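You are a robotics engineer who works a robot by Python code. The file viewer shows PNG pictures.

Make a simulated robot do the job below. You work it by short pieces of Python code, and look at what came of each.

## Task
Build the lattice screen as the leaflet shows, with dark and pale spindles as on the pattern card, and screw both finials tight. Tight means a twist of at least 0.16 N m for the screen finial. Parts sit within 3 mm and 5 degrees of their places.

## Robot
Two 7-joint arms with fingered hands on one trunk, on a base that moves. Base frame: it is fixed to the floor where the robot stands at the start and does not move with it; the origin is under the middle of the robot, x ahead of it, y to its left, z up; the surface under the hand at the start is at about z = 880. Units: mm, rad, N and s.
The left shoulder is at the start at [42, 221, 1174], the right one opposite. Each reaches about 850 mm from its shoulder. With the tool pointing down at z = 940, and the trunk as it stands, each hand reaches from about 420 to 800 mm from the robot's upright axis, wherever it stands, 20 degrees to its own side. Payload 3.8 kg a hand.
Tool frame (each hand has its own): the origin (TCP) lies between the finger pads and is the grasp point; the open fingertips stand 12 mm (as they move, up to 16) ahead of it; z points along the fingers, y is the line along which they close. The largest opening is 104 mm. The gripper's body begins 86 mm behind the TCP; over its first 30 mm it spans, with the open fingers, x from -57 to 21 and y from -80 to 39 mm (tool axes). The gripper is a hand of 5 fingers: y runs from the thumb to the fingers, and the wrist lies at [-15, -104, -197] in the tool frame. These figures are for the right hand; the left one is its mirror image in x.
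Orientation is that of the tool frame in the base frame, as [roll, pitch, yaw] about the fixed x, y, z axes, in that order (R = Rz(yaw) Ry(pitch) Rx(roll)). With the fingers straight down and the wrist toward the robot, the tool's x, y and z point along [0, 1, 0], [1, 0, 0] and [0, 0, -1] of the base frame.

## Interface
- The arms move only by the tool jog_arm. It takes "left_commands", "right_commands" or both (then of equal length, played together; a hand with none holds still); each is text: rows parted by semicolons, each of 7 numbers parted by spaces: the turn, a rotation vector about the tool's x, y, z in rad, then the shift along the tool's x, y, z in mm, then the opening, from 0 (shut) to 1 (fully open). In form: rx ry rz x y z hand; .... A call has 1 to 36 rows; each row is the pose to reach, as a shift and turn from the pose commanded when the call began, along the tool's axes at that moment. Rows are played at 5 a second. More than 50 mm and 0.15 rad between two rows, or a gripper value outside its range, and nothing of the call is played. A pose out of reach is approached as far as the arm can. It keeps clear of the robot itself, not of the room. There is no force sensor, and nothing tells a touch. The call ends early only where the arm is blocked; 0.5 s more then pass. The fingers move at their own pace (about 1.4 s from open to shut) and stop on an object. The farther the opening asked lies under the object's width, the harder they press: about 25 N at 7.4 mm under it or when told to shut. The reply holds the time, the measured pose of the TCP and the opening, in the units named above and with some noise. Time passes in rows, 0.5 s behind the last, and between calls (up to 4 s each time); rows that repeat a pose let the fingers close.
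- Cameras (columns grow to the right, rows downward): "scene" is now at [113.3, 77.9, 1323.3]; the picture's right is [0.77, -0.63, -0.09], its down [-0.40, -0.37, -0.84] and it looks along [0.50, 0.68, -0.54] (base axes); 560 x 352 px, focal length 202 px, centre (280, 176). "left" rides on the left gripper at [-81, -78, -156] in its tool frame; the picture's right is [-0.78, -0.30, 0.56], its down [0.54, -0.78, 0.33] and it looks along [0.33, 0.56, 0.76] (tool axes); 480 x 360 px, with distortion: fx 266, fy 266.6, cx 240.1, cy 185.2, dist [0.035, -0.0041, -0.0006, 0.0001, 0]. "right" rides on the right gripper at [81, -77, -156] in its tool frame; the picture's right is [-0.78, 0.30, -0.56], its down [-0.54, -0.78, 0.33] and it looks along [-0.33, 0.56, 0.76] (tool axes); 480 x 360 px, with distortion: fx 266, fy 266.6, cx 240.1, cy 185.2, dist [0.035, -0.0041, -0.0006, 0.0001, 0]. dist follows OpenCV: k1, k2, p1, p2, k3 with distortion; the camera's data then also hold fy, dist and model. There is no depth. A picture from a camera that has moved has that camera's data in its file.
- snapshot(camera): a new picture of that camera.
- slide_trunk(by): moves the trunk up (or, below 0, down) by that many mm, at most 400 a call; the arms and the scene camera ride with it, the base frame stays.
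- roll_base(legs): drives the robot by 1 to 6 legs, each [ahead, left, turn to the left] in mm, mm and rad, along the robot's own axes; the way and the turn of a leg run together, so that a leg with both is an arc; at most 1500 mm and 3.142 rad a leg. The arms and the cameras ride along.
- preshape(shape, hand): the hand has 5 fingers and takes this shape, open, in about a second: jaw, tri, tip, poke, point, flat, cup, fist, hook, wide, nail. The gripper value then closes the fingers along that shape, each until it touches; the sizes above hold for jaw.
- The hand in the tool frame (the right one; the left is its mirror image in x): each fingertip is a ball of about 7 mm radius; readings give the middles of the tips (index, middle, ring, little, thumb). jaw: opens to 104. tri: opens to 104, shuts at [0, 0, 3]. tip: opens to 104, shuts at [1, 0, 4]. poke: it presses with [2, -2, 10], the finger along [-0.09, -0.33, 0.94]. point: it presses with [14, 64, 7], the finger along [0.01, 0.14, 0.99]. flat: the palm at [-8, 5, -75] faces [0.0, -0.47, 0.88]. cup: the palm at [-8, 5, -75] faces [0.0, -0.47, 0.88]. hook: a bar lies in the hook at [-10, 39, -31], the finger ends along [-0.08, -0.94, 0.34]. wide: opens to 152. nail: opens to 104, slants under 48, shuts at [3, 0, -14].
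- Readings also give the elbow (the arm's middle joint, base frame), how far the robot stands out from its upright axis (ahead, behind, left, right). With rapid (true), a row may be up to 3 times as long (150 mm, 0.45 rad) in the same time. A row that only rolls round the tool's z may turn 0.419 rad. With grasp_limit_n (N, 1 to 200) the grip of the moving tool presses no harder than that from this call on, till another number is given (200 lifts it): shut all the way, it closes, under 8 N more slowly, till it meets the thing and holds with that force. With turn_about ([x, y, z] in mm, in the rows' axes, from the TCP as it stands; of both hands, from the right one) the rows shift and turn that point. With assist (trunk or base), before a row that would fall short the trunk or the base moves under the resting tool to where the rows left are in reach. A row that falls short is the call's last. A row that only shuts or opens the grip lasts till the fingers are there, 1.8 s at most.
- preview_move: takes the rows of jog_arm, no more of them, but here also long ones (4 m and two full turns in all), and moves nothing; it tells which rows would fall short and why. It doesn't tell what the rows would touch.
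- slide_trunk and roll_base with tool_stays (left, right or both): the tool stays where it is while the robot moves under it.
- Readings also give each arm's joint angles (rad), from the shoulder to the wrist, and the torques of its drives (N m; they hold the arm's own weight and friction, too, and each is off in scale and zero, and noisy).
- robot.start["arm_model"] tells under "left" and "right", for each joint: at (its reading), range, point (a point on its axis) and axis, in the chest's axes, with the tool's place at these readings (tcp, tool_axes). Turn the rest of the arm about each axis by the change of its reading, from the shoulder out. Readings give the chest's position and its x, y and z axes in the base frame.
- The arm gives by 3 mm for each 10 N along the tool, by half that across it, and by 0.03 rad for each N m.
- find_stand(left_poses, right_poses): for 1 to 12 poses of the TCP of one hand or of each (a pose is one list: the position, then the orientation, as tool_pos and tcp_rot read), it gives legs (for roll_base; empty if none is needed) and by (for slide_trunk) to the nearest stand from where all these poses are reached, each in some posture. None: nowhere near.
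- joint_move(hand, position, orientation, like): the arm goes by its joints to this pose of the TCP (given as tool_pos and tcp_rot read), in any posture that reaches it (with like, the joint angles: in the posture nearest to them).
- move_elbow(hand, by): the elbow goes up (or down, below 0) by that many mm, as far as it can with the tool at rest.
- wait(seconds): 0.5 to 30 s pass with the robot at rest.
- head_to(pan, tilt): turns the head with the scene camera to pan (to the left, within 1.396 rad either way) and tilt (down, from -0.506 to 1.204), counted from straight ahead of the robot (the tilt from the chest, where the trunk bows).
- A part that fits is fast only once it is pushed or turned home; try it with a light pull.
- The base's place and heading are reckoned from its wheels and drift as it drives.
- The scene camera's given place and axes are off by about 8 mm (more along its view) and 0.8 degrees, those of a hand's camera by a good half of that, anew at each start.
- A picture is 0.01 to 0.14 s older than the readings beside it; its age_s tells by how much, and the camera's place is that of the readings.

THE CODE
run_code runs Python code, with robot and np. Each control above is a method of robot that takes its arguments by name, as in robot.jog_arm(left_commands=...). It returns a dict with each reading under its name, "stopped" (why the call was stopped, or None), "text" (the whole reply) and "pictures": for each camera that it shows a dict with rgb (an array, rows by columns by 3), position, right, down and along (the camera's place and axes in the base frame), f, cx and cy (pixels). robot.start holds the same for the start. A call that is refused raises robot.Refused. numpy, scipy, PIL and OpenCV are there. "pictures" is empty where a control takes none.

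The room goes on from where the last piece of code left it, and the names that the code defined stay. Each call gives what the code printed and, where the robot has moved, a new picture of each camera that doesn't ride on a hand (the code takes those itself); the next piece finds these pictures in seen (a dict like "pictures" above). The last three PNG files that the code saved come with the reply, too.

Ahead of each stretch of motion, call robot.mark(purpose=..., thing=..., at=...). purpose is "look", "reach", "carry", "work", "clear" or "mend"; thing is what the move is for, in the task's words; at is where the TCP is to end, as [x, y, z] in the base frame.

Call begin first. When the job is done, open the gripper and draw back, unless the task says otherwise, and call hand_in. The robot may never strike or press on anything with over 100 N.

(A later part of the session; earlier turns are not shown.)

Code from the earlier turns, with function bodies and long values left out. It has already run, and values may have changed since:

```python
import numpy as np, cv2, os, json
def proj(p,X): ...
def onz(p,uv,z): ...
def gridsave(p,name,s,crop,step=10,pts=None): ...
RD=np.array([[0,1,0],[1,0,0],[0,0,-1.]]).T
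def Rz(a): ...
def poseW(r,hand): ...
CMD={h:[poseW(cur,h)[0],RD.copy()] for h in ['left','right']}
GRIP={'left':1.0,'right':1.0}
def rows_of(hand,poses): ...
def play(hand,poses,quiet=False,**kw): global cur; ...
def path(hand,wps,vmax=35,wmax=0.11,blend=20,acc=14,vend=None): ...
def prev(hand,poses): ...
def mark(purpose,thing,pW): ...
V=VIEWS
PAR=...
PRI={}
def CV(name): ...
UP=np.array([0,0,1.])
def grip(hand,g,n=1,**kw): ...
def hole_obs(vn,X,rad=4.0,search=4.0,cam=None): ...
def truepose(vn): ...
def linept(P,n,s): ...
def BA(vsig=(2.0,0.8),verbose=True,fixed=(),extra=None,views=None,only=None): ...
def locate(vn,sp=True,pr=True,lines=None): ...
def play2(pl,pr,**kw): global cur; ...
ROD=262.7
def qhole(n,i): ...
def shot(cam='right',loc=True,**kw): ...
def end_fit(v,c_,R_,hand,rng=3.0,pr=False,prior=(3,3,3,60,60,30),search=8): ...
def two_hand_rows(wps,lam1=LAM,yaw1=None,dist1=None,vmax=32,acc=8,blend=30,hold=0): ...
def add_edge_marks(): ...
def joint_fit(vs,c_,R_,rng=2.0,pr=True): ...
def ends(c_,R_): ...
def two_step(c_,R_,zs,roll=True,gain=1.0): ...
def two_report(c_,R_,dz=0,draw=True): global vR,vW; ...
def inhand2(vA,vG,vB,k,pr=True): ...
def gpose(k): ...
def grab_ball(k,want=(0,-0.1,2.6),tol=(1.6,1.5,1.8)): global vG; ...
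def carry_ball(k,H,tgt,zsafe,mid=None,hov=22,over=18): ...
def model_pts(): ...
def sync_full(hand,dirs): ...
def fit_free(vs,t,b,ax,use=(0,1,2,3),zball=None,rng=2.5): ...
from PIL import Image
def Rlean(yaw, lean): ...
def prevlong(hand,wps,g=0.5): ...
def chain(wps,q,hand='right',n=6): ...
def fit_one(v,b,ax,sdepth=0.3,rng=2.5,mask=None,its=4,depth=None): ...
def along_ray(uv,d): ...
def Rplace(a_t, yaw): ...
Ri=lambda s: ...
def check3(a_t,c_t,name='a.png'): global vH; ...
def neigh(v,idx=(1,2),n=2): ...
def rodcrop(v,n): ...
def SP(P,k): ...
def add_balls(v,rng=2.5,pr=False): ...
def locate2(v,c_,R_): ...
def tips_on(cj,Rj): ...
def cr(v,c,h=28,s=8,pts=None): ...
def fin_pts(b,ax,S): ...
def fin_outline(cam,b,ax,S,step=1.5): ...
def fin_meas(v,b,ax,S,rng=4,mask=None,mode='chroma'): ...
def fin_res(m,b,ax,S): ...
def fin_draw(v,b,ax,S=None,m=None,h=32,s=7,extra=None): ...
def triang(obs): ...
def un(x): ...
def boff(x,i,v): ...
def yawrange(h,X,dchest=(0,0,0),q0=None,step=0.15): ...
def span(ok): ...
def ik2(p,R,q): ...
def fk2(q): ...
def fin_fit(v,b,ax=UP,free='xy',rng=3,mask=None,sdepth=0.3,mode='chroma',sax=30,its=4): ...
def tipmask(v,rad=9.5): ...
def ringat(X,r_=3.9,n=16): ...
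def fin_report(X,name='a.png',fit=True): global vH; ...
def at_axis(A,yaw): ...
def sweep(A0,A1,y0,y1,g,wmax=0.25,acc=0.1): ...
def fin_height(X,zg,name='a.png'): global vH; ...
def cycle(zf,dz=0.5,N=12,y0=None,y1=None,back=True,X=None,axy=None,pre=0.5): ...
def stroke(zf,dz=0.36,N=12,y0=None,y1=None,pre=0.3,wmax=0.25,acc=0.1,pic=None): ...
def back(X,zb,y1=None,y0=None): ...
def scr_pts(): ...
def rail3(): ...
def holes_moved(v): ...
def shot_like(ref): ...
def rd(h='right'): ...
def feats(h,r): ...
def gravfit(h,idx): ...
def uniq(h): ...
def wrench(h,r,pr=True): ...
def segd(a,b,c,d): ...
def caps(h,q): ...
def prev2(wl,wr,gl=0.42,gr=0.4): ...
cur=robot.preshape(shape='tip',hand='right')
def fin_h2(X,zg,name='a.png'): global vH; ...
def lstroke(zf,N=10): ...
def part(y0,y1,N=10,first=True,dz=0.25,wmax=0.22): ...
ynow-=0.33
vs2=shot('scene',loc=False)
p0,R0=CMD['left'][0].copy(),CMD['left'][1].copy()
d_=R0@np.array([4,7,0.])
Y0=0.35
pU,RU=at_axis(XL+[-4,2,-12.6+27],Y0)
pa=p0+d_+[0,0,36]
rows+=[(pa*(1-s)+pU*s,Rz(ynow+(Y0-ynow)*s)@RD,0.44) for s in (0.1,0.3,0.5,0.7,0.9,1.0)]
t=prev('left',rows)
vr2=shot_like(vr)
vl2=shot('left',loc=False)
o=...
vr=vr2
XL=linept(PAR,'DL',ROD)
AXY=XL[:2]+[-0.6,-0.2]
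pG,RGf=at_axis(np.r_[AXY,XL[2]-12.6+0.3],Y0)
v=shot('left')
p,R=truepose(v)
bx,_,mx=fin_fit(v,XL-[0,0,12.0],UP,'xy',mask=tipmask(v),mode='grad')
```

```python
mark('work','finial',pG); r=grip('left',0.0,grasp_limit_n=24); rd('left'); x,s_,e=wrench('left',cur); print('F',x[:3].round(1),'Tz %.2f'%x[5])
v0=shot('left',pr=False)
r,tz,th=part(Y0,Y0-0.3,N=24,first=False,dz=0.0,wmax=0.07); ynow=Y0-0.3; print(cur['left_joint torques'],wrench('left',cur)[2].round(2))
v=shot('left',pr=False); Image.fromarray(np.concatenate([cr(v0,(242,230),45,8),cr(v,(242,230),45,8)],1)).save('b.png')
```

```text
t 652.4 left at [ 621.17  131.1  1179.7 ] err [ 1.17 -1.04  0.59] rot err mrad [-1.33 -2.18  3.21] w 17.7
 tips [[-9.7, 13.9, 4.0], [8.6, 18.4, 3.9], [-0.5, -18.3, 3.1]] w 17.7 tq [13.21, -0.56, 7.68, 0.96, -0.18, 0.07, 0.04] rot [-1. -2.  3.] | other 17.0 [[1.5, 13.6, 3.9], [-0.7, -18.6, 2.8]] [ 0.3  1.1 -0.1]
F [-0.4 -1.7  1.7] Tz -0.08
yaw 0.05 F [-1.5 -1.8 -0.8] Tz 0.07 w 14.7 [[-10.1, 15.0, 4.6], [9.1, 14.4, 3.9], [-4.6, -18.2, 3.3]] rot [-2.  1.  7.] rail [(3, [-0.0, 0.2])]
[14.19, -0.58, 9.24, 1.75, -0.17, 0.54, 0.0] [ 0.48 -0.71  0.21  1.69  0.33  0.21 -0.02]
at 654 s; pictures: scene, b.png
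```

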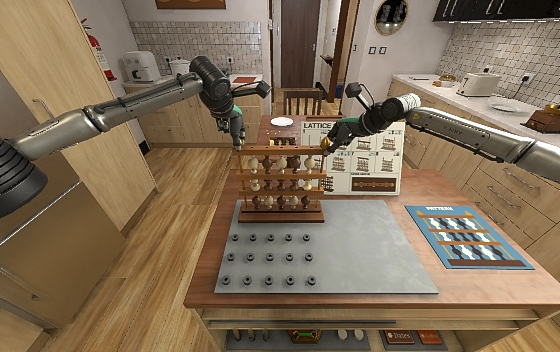

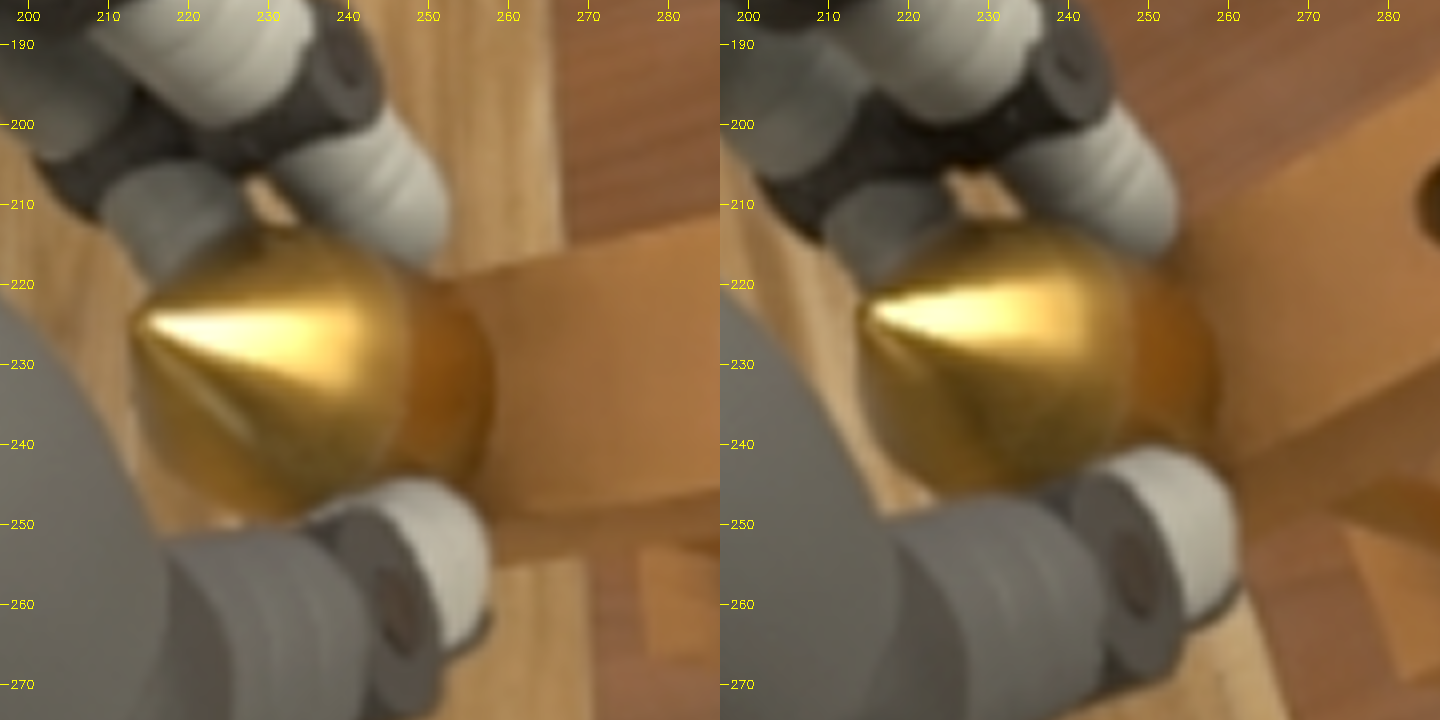

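```python
r,tz,th=part(ynow,ynow-0.22,N=26,first=False,dz=0.2,wmax=0.06); ynow-=0.22; print(cur['left_joint torques'],wrench('left',cur)[2].round(2))
v1=shot('left',pr=False); Image.fromarray(np.concatenate([cr(v,(242,230),45,8),cr(v1,(242,230),45,8)],1)).save('b.png')
```

```text
yaw -0.17 F [-2.  -1.2  1.5] Tz 0.26 w 14.8 [[-10.1, 15.0, 4.6], [10.5, 14.0, 2.6], [-5.0, -16.1, 3.1]] rot [ 0.  3. 13.] rail [(3, [-0.2, -0.0])]
[13.65, -1.33, 8.02, 1.8, 0.01, 0.42, -0.22] [-0.79 -1.52 -0.89  1.61  0.37  0.   -0.24]
at 656 s; pictures: scene, b.png
```

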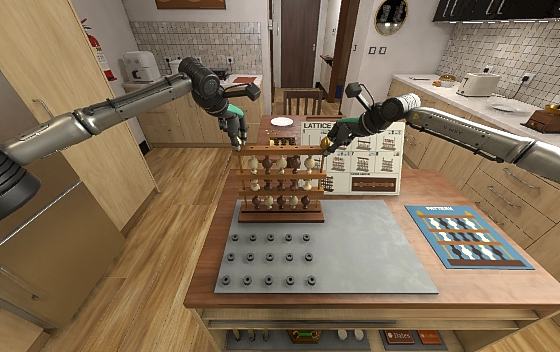

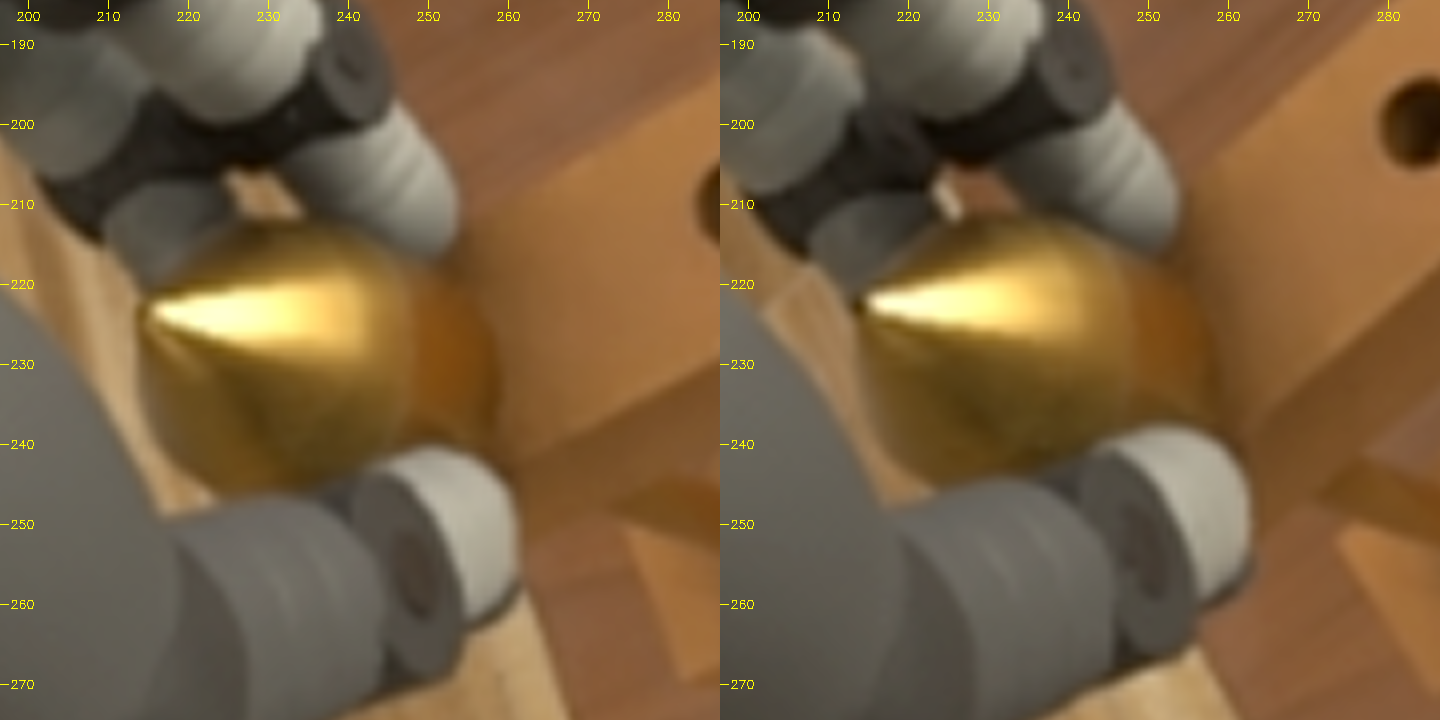

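```python
r,tz,th=part(ynow,ynow-0.12,N=26,first=False,dz=0.1,wmax=0.06); ynow-=0.12; print(cur['left_joint torques'],wrench('left',cur)[2].round(2))
v2=shot('left',pr=False); Image.fromarray(np.concatenate([cr(v1,(242,230),45,8),cr(v2,(242,230),45,8)],1)).save('b.png')
```

```text
yaw -0.29 F [-5.1 -3.9  1.3] Tz 0.04 w 12.1 [[-10.2, 10.7, 3.3], [10.5, 8.5, 2.1], [14.1, 3.6, -5.8]] rot [-3.  0.  6.] rail [(3, [-8.1, -0.2])]
[12.97, -2.05, 8.5, 3.88, 0.78, 0.25, 0.05] [-2.05 -2.26 -0.27  3.59  1.04 -0.22  0.03]
at 658 s; pictures: scene, b.png
```

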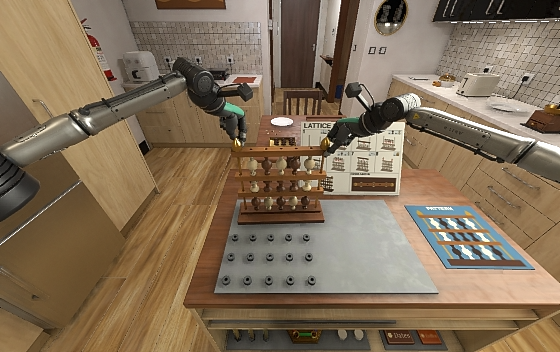

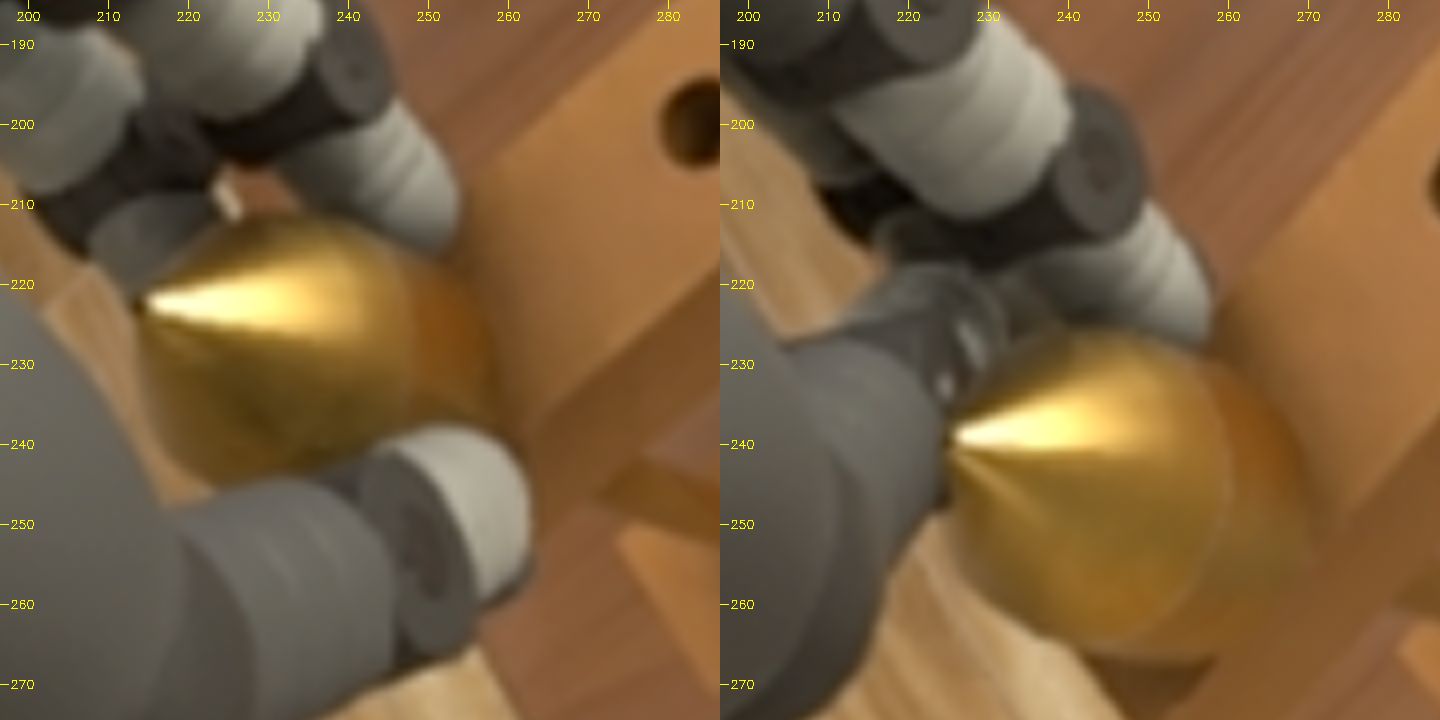

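```python
import inspect
vl_=shot('left',loc=False); vr2=shot_like(vr); vs_=shot('scene',loc=False)
print(holes_moved(vr2))
Image.fromarray(V[vl_]['rgb']).resize((960,720),Image.BICUBIC).save('a.png')
gridsave(V[vr2],'b.png',2,(0,0,480,360),40)
gridsave(V[vs_],'c.png',2,(0,0,560,352),40)
rd('left'); print(wrench('left',cur)[0].round(2), wrench('right',cur)[0].round(2))
print(cur['left_fingertips'])
```

```text
[(3, [-8.4, -0.3]), (4, [-7.1, -0.2]), (5, [-5.6, -0.1])]
 tips [[-10.2, 10.7, 3.3], [10.5, 8.5, 2.1], [14.1, 3.6, -5.8]] w 12.1 tq [12.97, -2.05, 8.5, 3.88, 0.78, 0.25, 0.05] rot [-3.  0.  6.] | other 16.9 [[1.5, 13.6, 3.9], [0.2, -19.4, 3.1]] [ 0.8  1.2 -0.7]
[-5.06 -3.91  1.32 -0.12  0.12  0.04] [-0.34  3.67 -0.29  0.03 -0.01 -0.04]
[[-10.2, 10.7, 3.3], [10.5, 8.5, 2.1], [25.1, -4.5, -66.0], [36.3, -4.8, -69.8], [14.1, 3.6, -5.8]]
at 658 s; pictures: a.png, b.png, c.png
```

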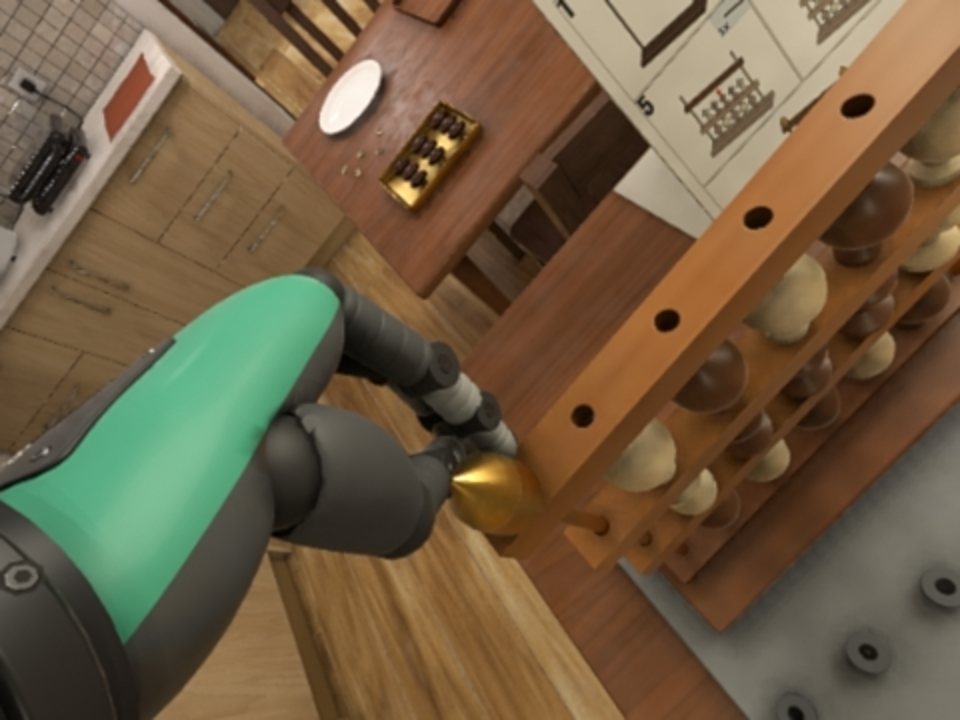

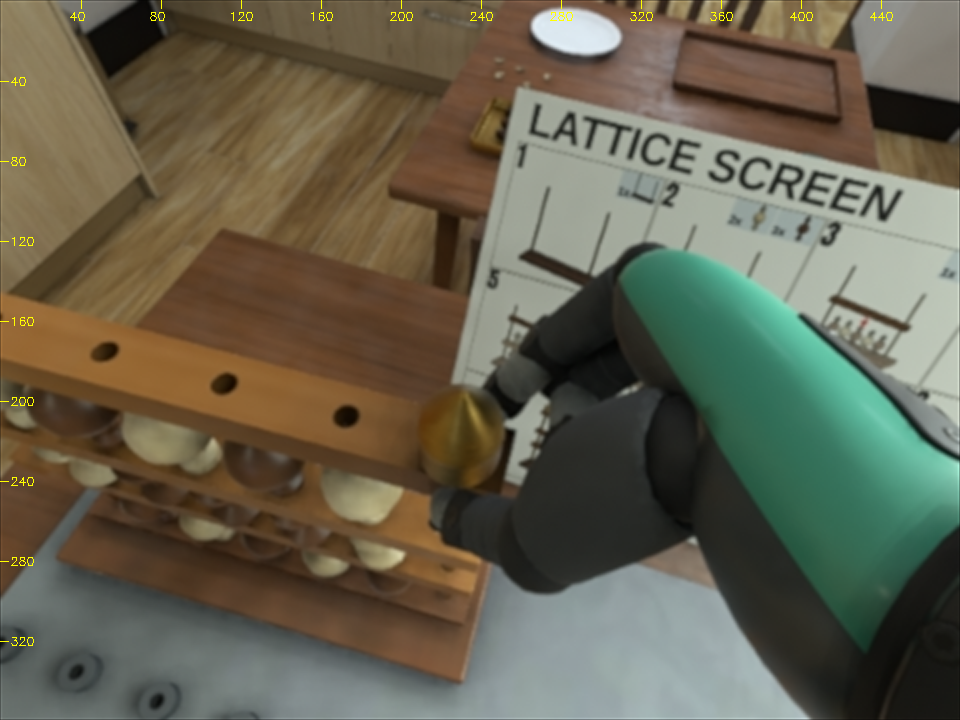

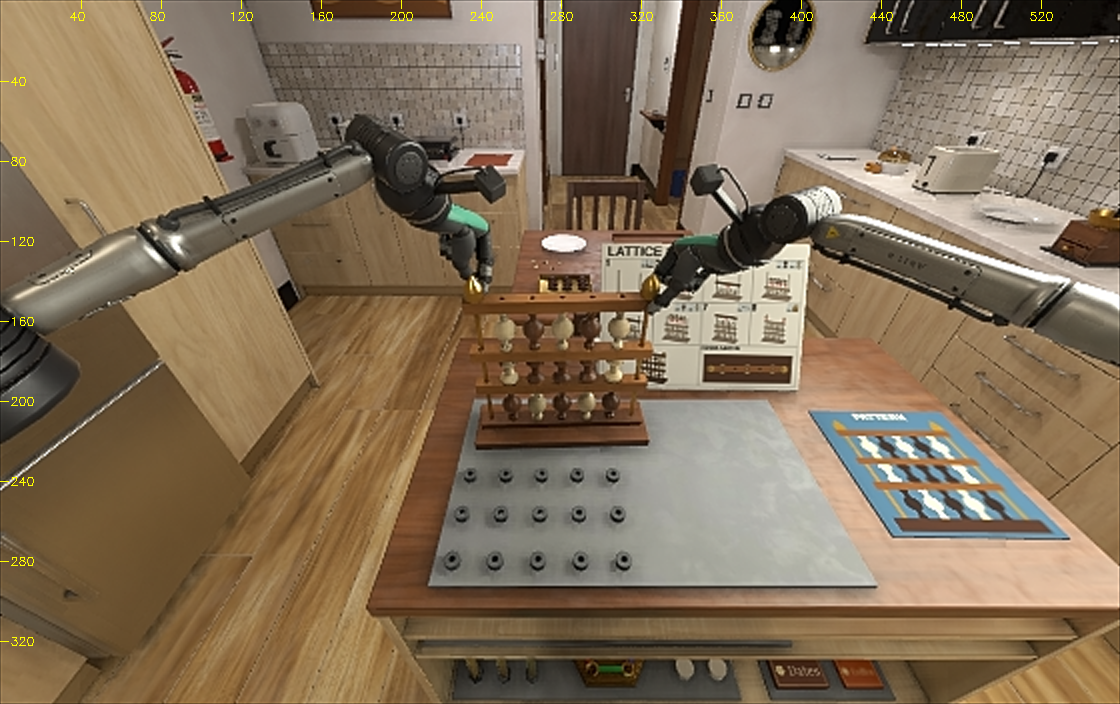

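```python
p0,R0=CMD['left']; p0=p0.copy(); d_=np.array([11.,3.5,0]); up=np.array([0,0,1.])
mark('mend','screen finial (left), ease the fingers off it',p0+d_*1.25+up*10)
play('left',[(p0+d_*0.25,R0,0),(p0+d_*0.55,R0,0),(p0+d_*0.85+up*1,R0,0),(p0+d_*1.1+up*4,R0,0),(p0+d_*1.25+up*10,R0,0)])
rd('left'); print(wrench('left',cur)[0].round(2), wrench('right',cur)[0].round(2))
vl_=shot('left',loc=False); vr2=shot_like(vr); print(holes_moved(vr2))
Image.fromarray(V[vl_]['rgb']).resize((960,720),Image.BICUBIC).save('a.png')
gridsave(V[vr2],'b.png',2,(0,0,480,360),40)
```

```text
t 659.3 left at [ 632.85  134.29 1186.4 ] err [-0.89 -2.41 -2.41] rot err mrad [-2.8   4.59 -0.8 ] w 0.0
 tips [[-7.3, -1.8, 3.2], [7.4, 12.4, 5.8], [5.3, 8.0, -4.2]] w 0.0 tq [15.37, 2.05, 9.04, 0.2, -0.28, -0.27, -0.13] rot [-3.  5. -1.] | other 16.6 [[1.3, 12.6, 4.3], [0.0, -20.4, 3.5]] [ 0.9  0.8 -1. ]
[ 2.03 -4.6  -1.78 -0.03 -0.05  0.09] [-0.96  1.63 -1.46 -0.02 -0.    0.06]
[(3, [-4.1, 0.0]), (4, [-3.0, 0.2]), (5, [-1.9, 0.5])]
at 659 s; pictures: scene, a.png, b.png
```

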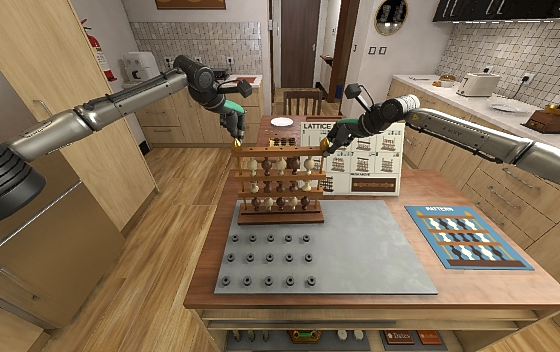

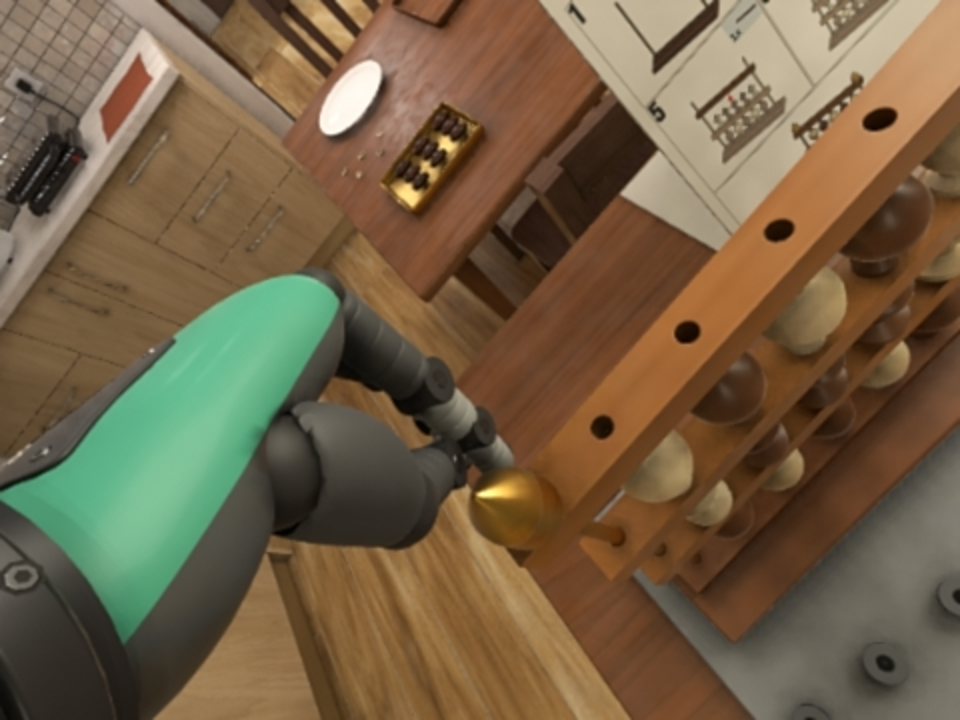

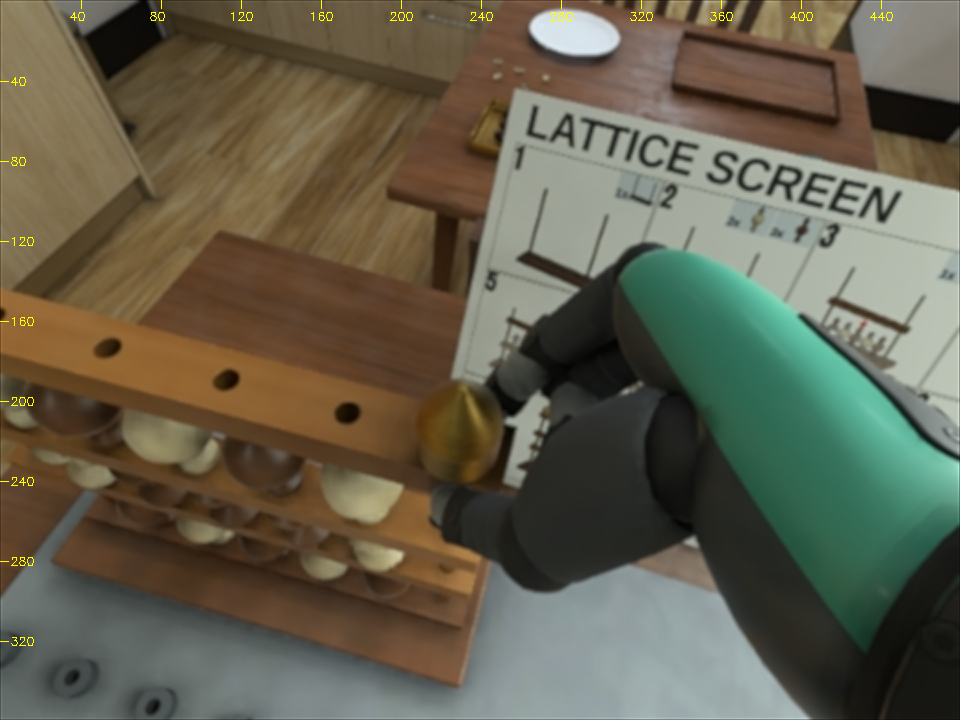

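```python
p1,R0=CMD['left']; p1=p1.copy()
mark('mend','screen finial (left), lift the fingers off it',p1+[9,3,36])
play('left',[(p1+[3,1,2],R0,0),(p1+[6.5,2,8],R0,0),(p1+[8.5,3,18],R0,0),(p1+[9,3,29],R0,0),(p1+[9,3,36],R0,0)])
rd('left'); print(wrench('left',cur)[0].round(2), wrench('right',cur)[0].round(2))
vl_=shot('left',loc=False); vr2=shot_like(vr); print(holes_moved(vr2))
Image.fromarray(V[vl_]['rgb']).resize((960,720),Image.BICUBIC).save('a.png')
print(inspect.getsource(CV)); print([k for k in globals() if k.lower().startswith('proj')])
gridsave(V[vr2],'b.png',2,(0,0,480,360),40)
```

```text
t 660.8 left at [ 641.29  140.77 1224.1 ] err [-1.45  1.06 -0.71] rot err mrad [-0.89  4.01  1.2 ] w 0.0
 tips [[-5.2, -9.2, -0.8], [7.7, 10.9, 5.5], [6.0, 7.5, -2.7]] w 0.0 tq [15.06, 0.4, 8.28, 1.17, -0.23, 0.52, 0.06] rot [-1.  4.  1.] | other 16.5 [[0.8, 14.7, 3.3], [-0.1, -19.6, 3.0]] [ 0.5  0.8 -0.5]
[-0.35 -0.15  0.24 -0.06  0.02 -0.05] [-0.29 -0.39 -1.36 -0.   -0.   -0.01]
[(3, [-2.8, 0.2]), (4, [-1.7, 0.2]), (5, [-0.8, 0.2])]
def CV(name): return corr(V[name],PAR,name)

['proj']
at 661 s; pictures: scene, a.png, b.png
```

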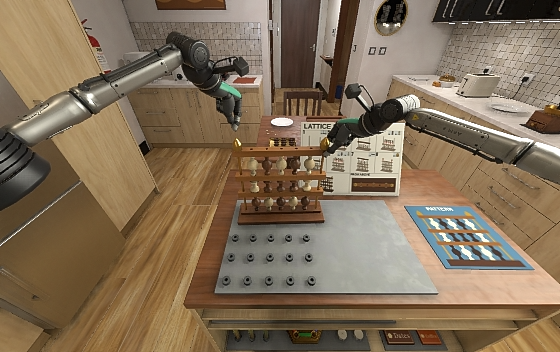

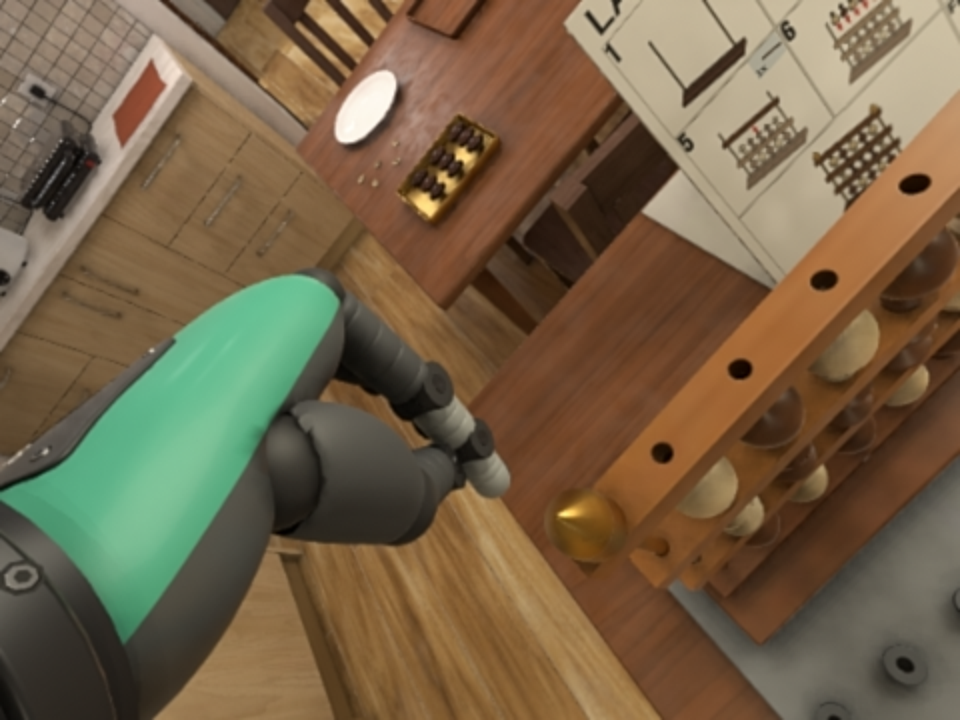

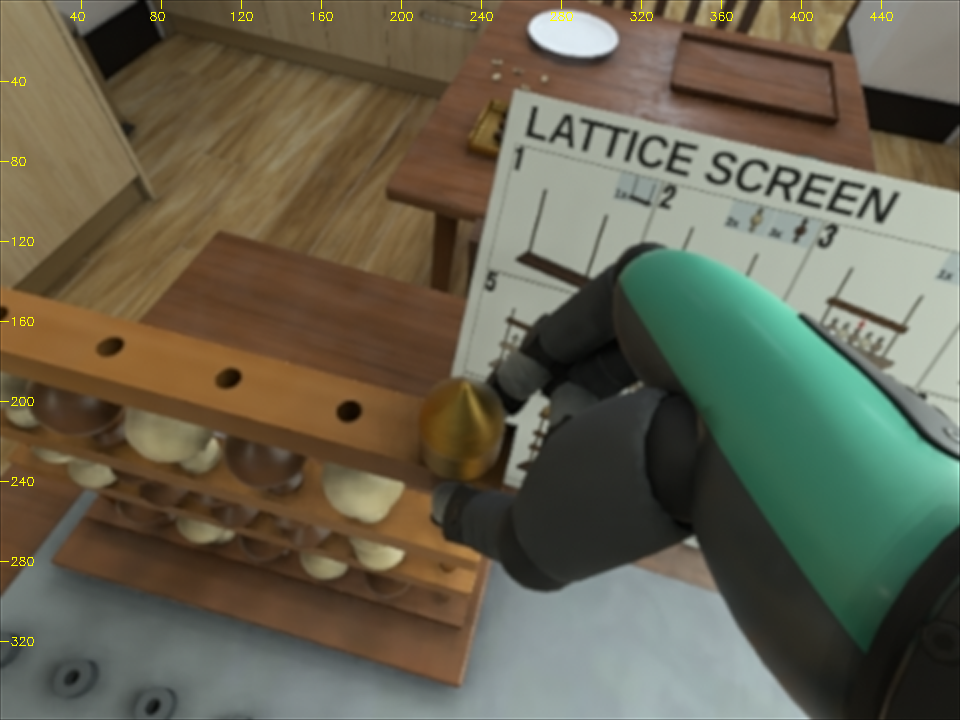

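```python
pR,RR=CMD['right']; pR=pR.copy(); pL,RL=CMD['left']; pL=pL.copy()
g0=GRIP['right']; GRIP['right']=0.44
pr_=path('right',[(pR+[0,-34,52],RR,0.44),(np.array([600,-205,1240.]),RR,0.5),(np.array([540,-280,1250.]),RR,0.7)],vmax=30,acc=8)
GRIP['right']=g0
pl_=path('left',[(pL+[0,30,18],RL,0.15),(np.array([560,320,1250.]),RL,0.7)],vmax=30,acc=8)
print(len(pr_),len(pl_))
for a in pr_: print(a[0].round(0),round(a[2],2))
for a in pl_: print(a[0].round(0),round(a[2],2))
print(robot.preview_move(right_commands=rows_of('right',pr_))['text'][:400])
print(robot.preview_move(left_commands=rows_of('left',pl_))['text'][:400])
```

```text
11 11
[ 628. -131. 1164.] 0.44
[ 628. -138. 1174.] 0.44
[ 628. -149. 1191.] 0.44
[ 625. -166. 1212.] 0.45
[ 613. -186. 1227.] 0.47
[ 598. -207. 1239.] 0.51
[ 580. -230. 1243.] 0.57
[ 563. -251. 1246.] 0.62
[ 551. -267. 1248.] 0.66
[ 543. -276. 1250.] 0.69
[ 540. -280. 1250.] 0.7
[ 643.  143. 1227.] 0.02
[ 643.  154. 1233.] 0.07
[ 641.  170. 1241.] 0.15
[ 630.  193. 1244.] 0.24
[ 616.  217. 1245.] 0.32
[ 603.  242. 1246.] 0.41
[ 590.  266. 1247.] 0.5
[ 577.  289. 1249.] 0.59
[ 568.  306. 1249.] 0.65
[ 562.  316. 1250.] 0.69
[ 560.  320. 1250.] 0.7
every row is in reach
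right fingertips at the last pose, as now bent (base frame): [[478.0, 318.0, 1247.0], [474.0, 274.0, 1296.0], [477.0, 257.0, 1292.0], [479.0, 244.0, 1291.0], [447.0, 307.0, 1247.0]]
every row is in reach
left fingertips at the last pose, as now bent (base frame): [[315.0, 890.0, 1251.0], [335.0, 902.0, 1244.0], [320.0, 920.0, 1316.0], [320.0, 931.0, 1320.0], [331.0, 901.0, 1253.0]]
at 661 s; pictures: scene
```

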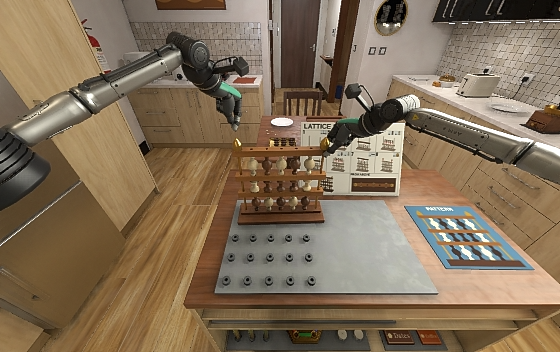

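```python
mark('clear','lattice screen',np.array([540,-280,1250.]))
grip('right',0.44)
print(cur['right_fingertips'])
if cur['right_grip_width']>38:
    play2(pl_,pr_)
vl_=shot('left',loc=False); vr3=shot('right',loc=False); vs_=shot('scene',loc=False)
Image.fromarray(V[vl_]['rgb']).resize((960,720),Image.BICUBIC).save('a.png')
Image.fromarray(V[vr3]['rgb']).resize((960,720),Image.BICUBIC).save('b.png')
gridsave(V[vs_],'c.png',4,(215,115,545,305),20)
```

```text
t 662.3 right at [ 627.64 -127.26 1160.1 ] err [-0.48  1.69  0.11] rot err mrad [2.   0.51 0.7 ] w 44.8
[[-0.2, 30.4, 4.5], [-8.9, -3.9, -48.0], [-25.2, -6.8, -56.0], [-36.0, -8.7, -62.1], [0.5, -30.9, 2.8]]
t 665.0 left at [ 557.5   320.35 1249.9 ] err [-2.5   0.35 -0.1 ] rot [-0.89  4.01  1.2 ] w 69.6
t 665.0 right at [ 538.82 -279.23 1250.3 ] err [-1.18  0.77  0.3 ] rot [ 2.   -1.35  0.56] w 75.0
Traceback (most recent call last):
  File "code273", line 6, in <module>
    vl_=shot('left',loc=False); vr3=shot('right',loc=False); vs_=shot('scene',loc=False)
  File "code114", line 11, in shot
    if ((c_+np.array([[0,147,0],[0,-147,0]])-V[n]['position'])@V[n]['along']).min()>15: m|=rodmask(n,c_,R_)
                                                                                           ~~~~~~~^^^^^^^^^
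  File "code52", line 4, in rodmask
    P,T,I=rail_model(RL); m=np.zeros((360,480),np.uint8); box=np.array([[x,y,z] for x in(-13,13) for y in np.linspace(-147,147,9) for z in(1,-21)])
          ~~~~~~~~~~^^^^
  File "code49", line 18, in rail_model
    r=S['re'] if i in(0,6) else S['rm']; P.append(np.c_[r*np.cos(a),y+r*np.sin(a),0*a]); T.append(np.c_[-np.sin(a),np.cos(a),0*a]); I+=[i]*len(a)
      ~^^^^^^
IndexError: only integers, slices (`:`), ellipsis (`...`), numpy.newaxis (`None`) and integer or boolean arrays are valid indices
at 665 s; pictures: scene
```

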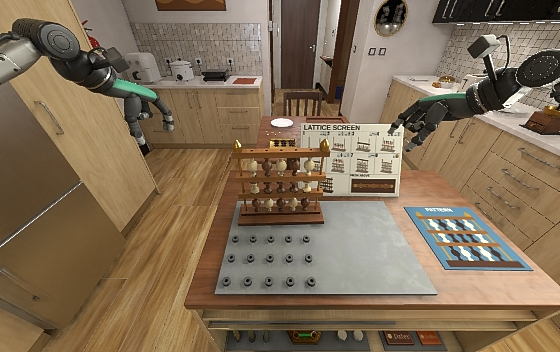

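```python
a_=robot.snapshot(camera='left')['pictures']['left']; b_=robot.snapshot(camera='right')['pictures']['right']
ss=[robot.snapshot(camera='scene')['pictures']['scene']['rgb'].astype(float) for _ in range(4)]
Image.fromarray(a_['rgb']).resize((1200,900),Image.BICUBIC).save('a.png')
Image.fromarray(b_['rgb']).resize((1200,900),Image.BICUBIC).save('b.png')
gridsave(np.mean(ss,0).astype(np.uint8),'c.png',4,(215,115,545,305),20)
```

```text
at 665 s; pictures: a.png, b.png, c.png
```

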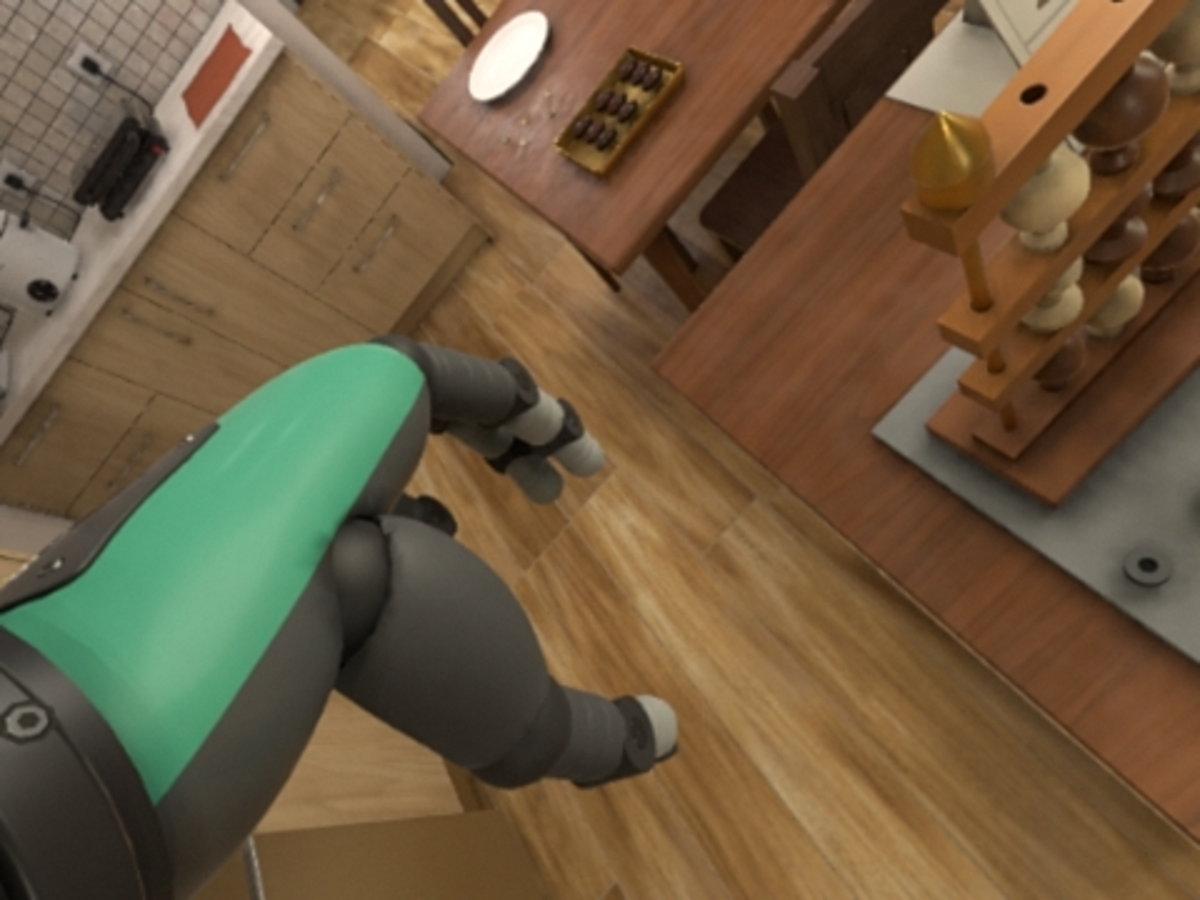

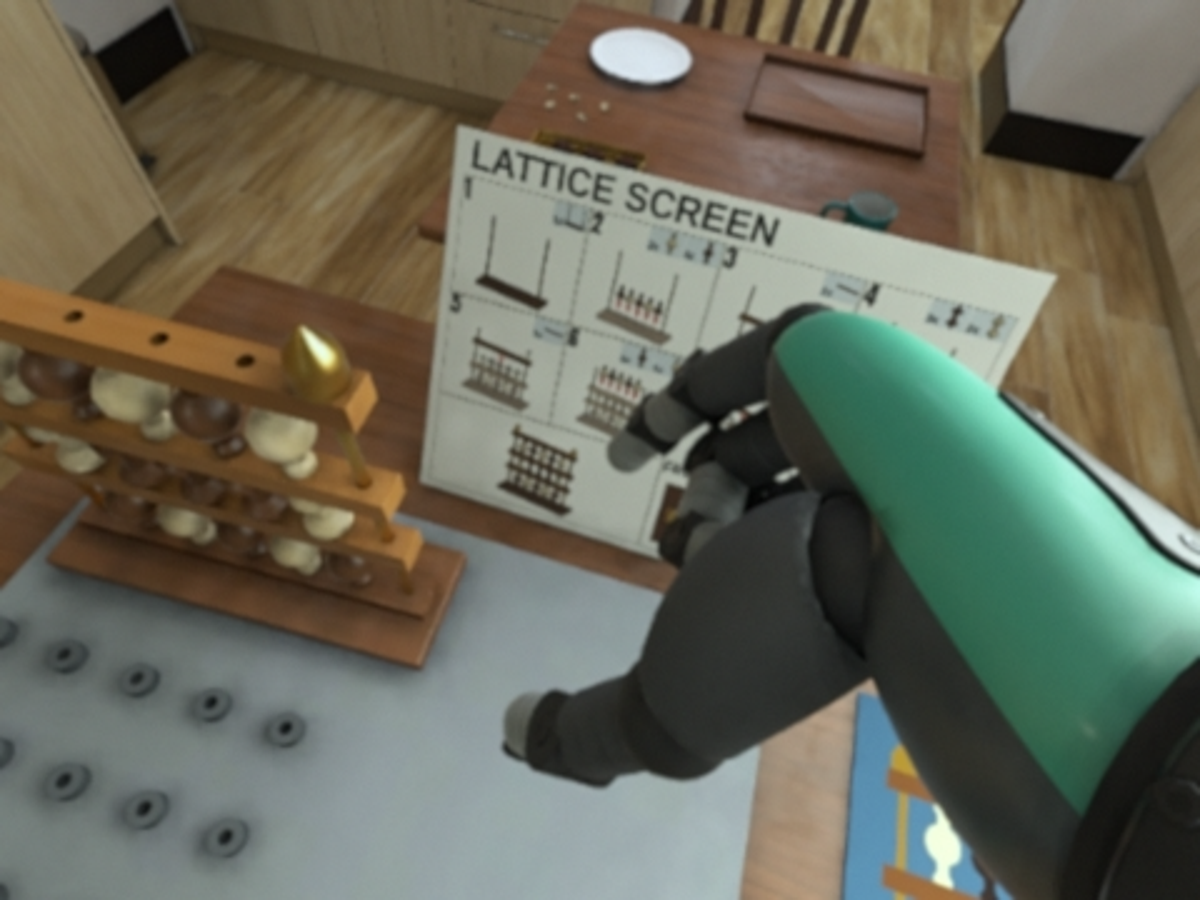

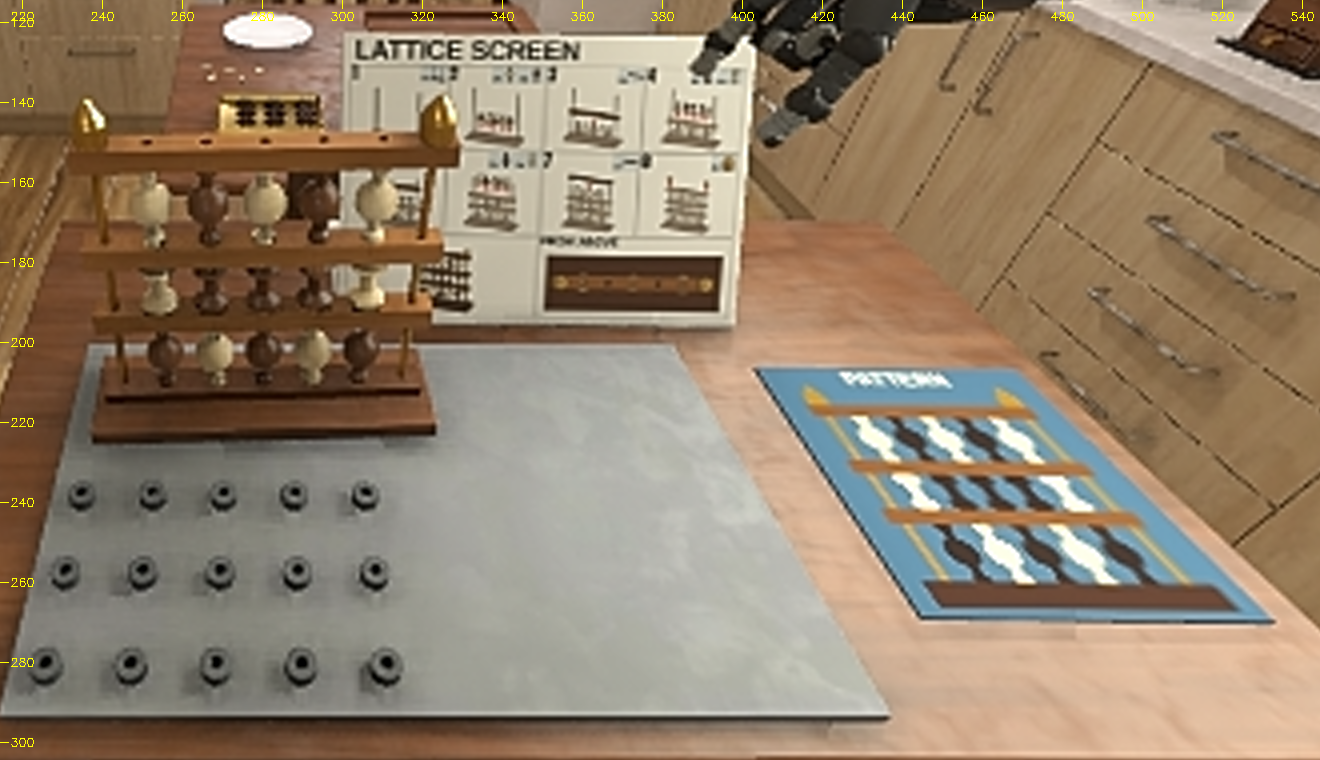

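Request:
hand_in()

```text
Handed in.
```

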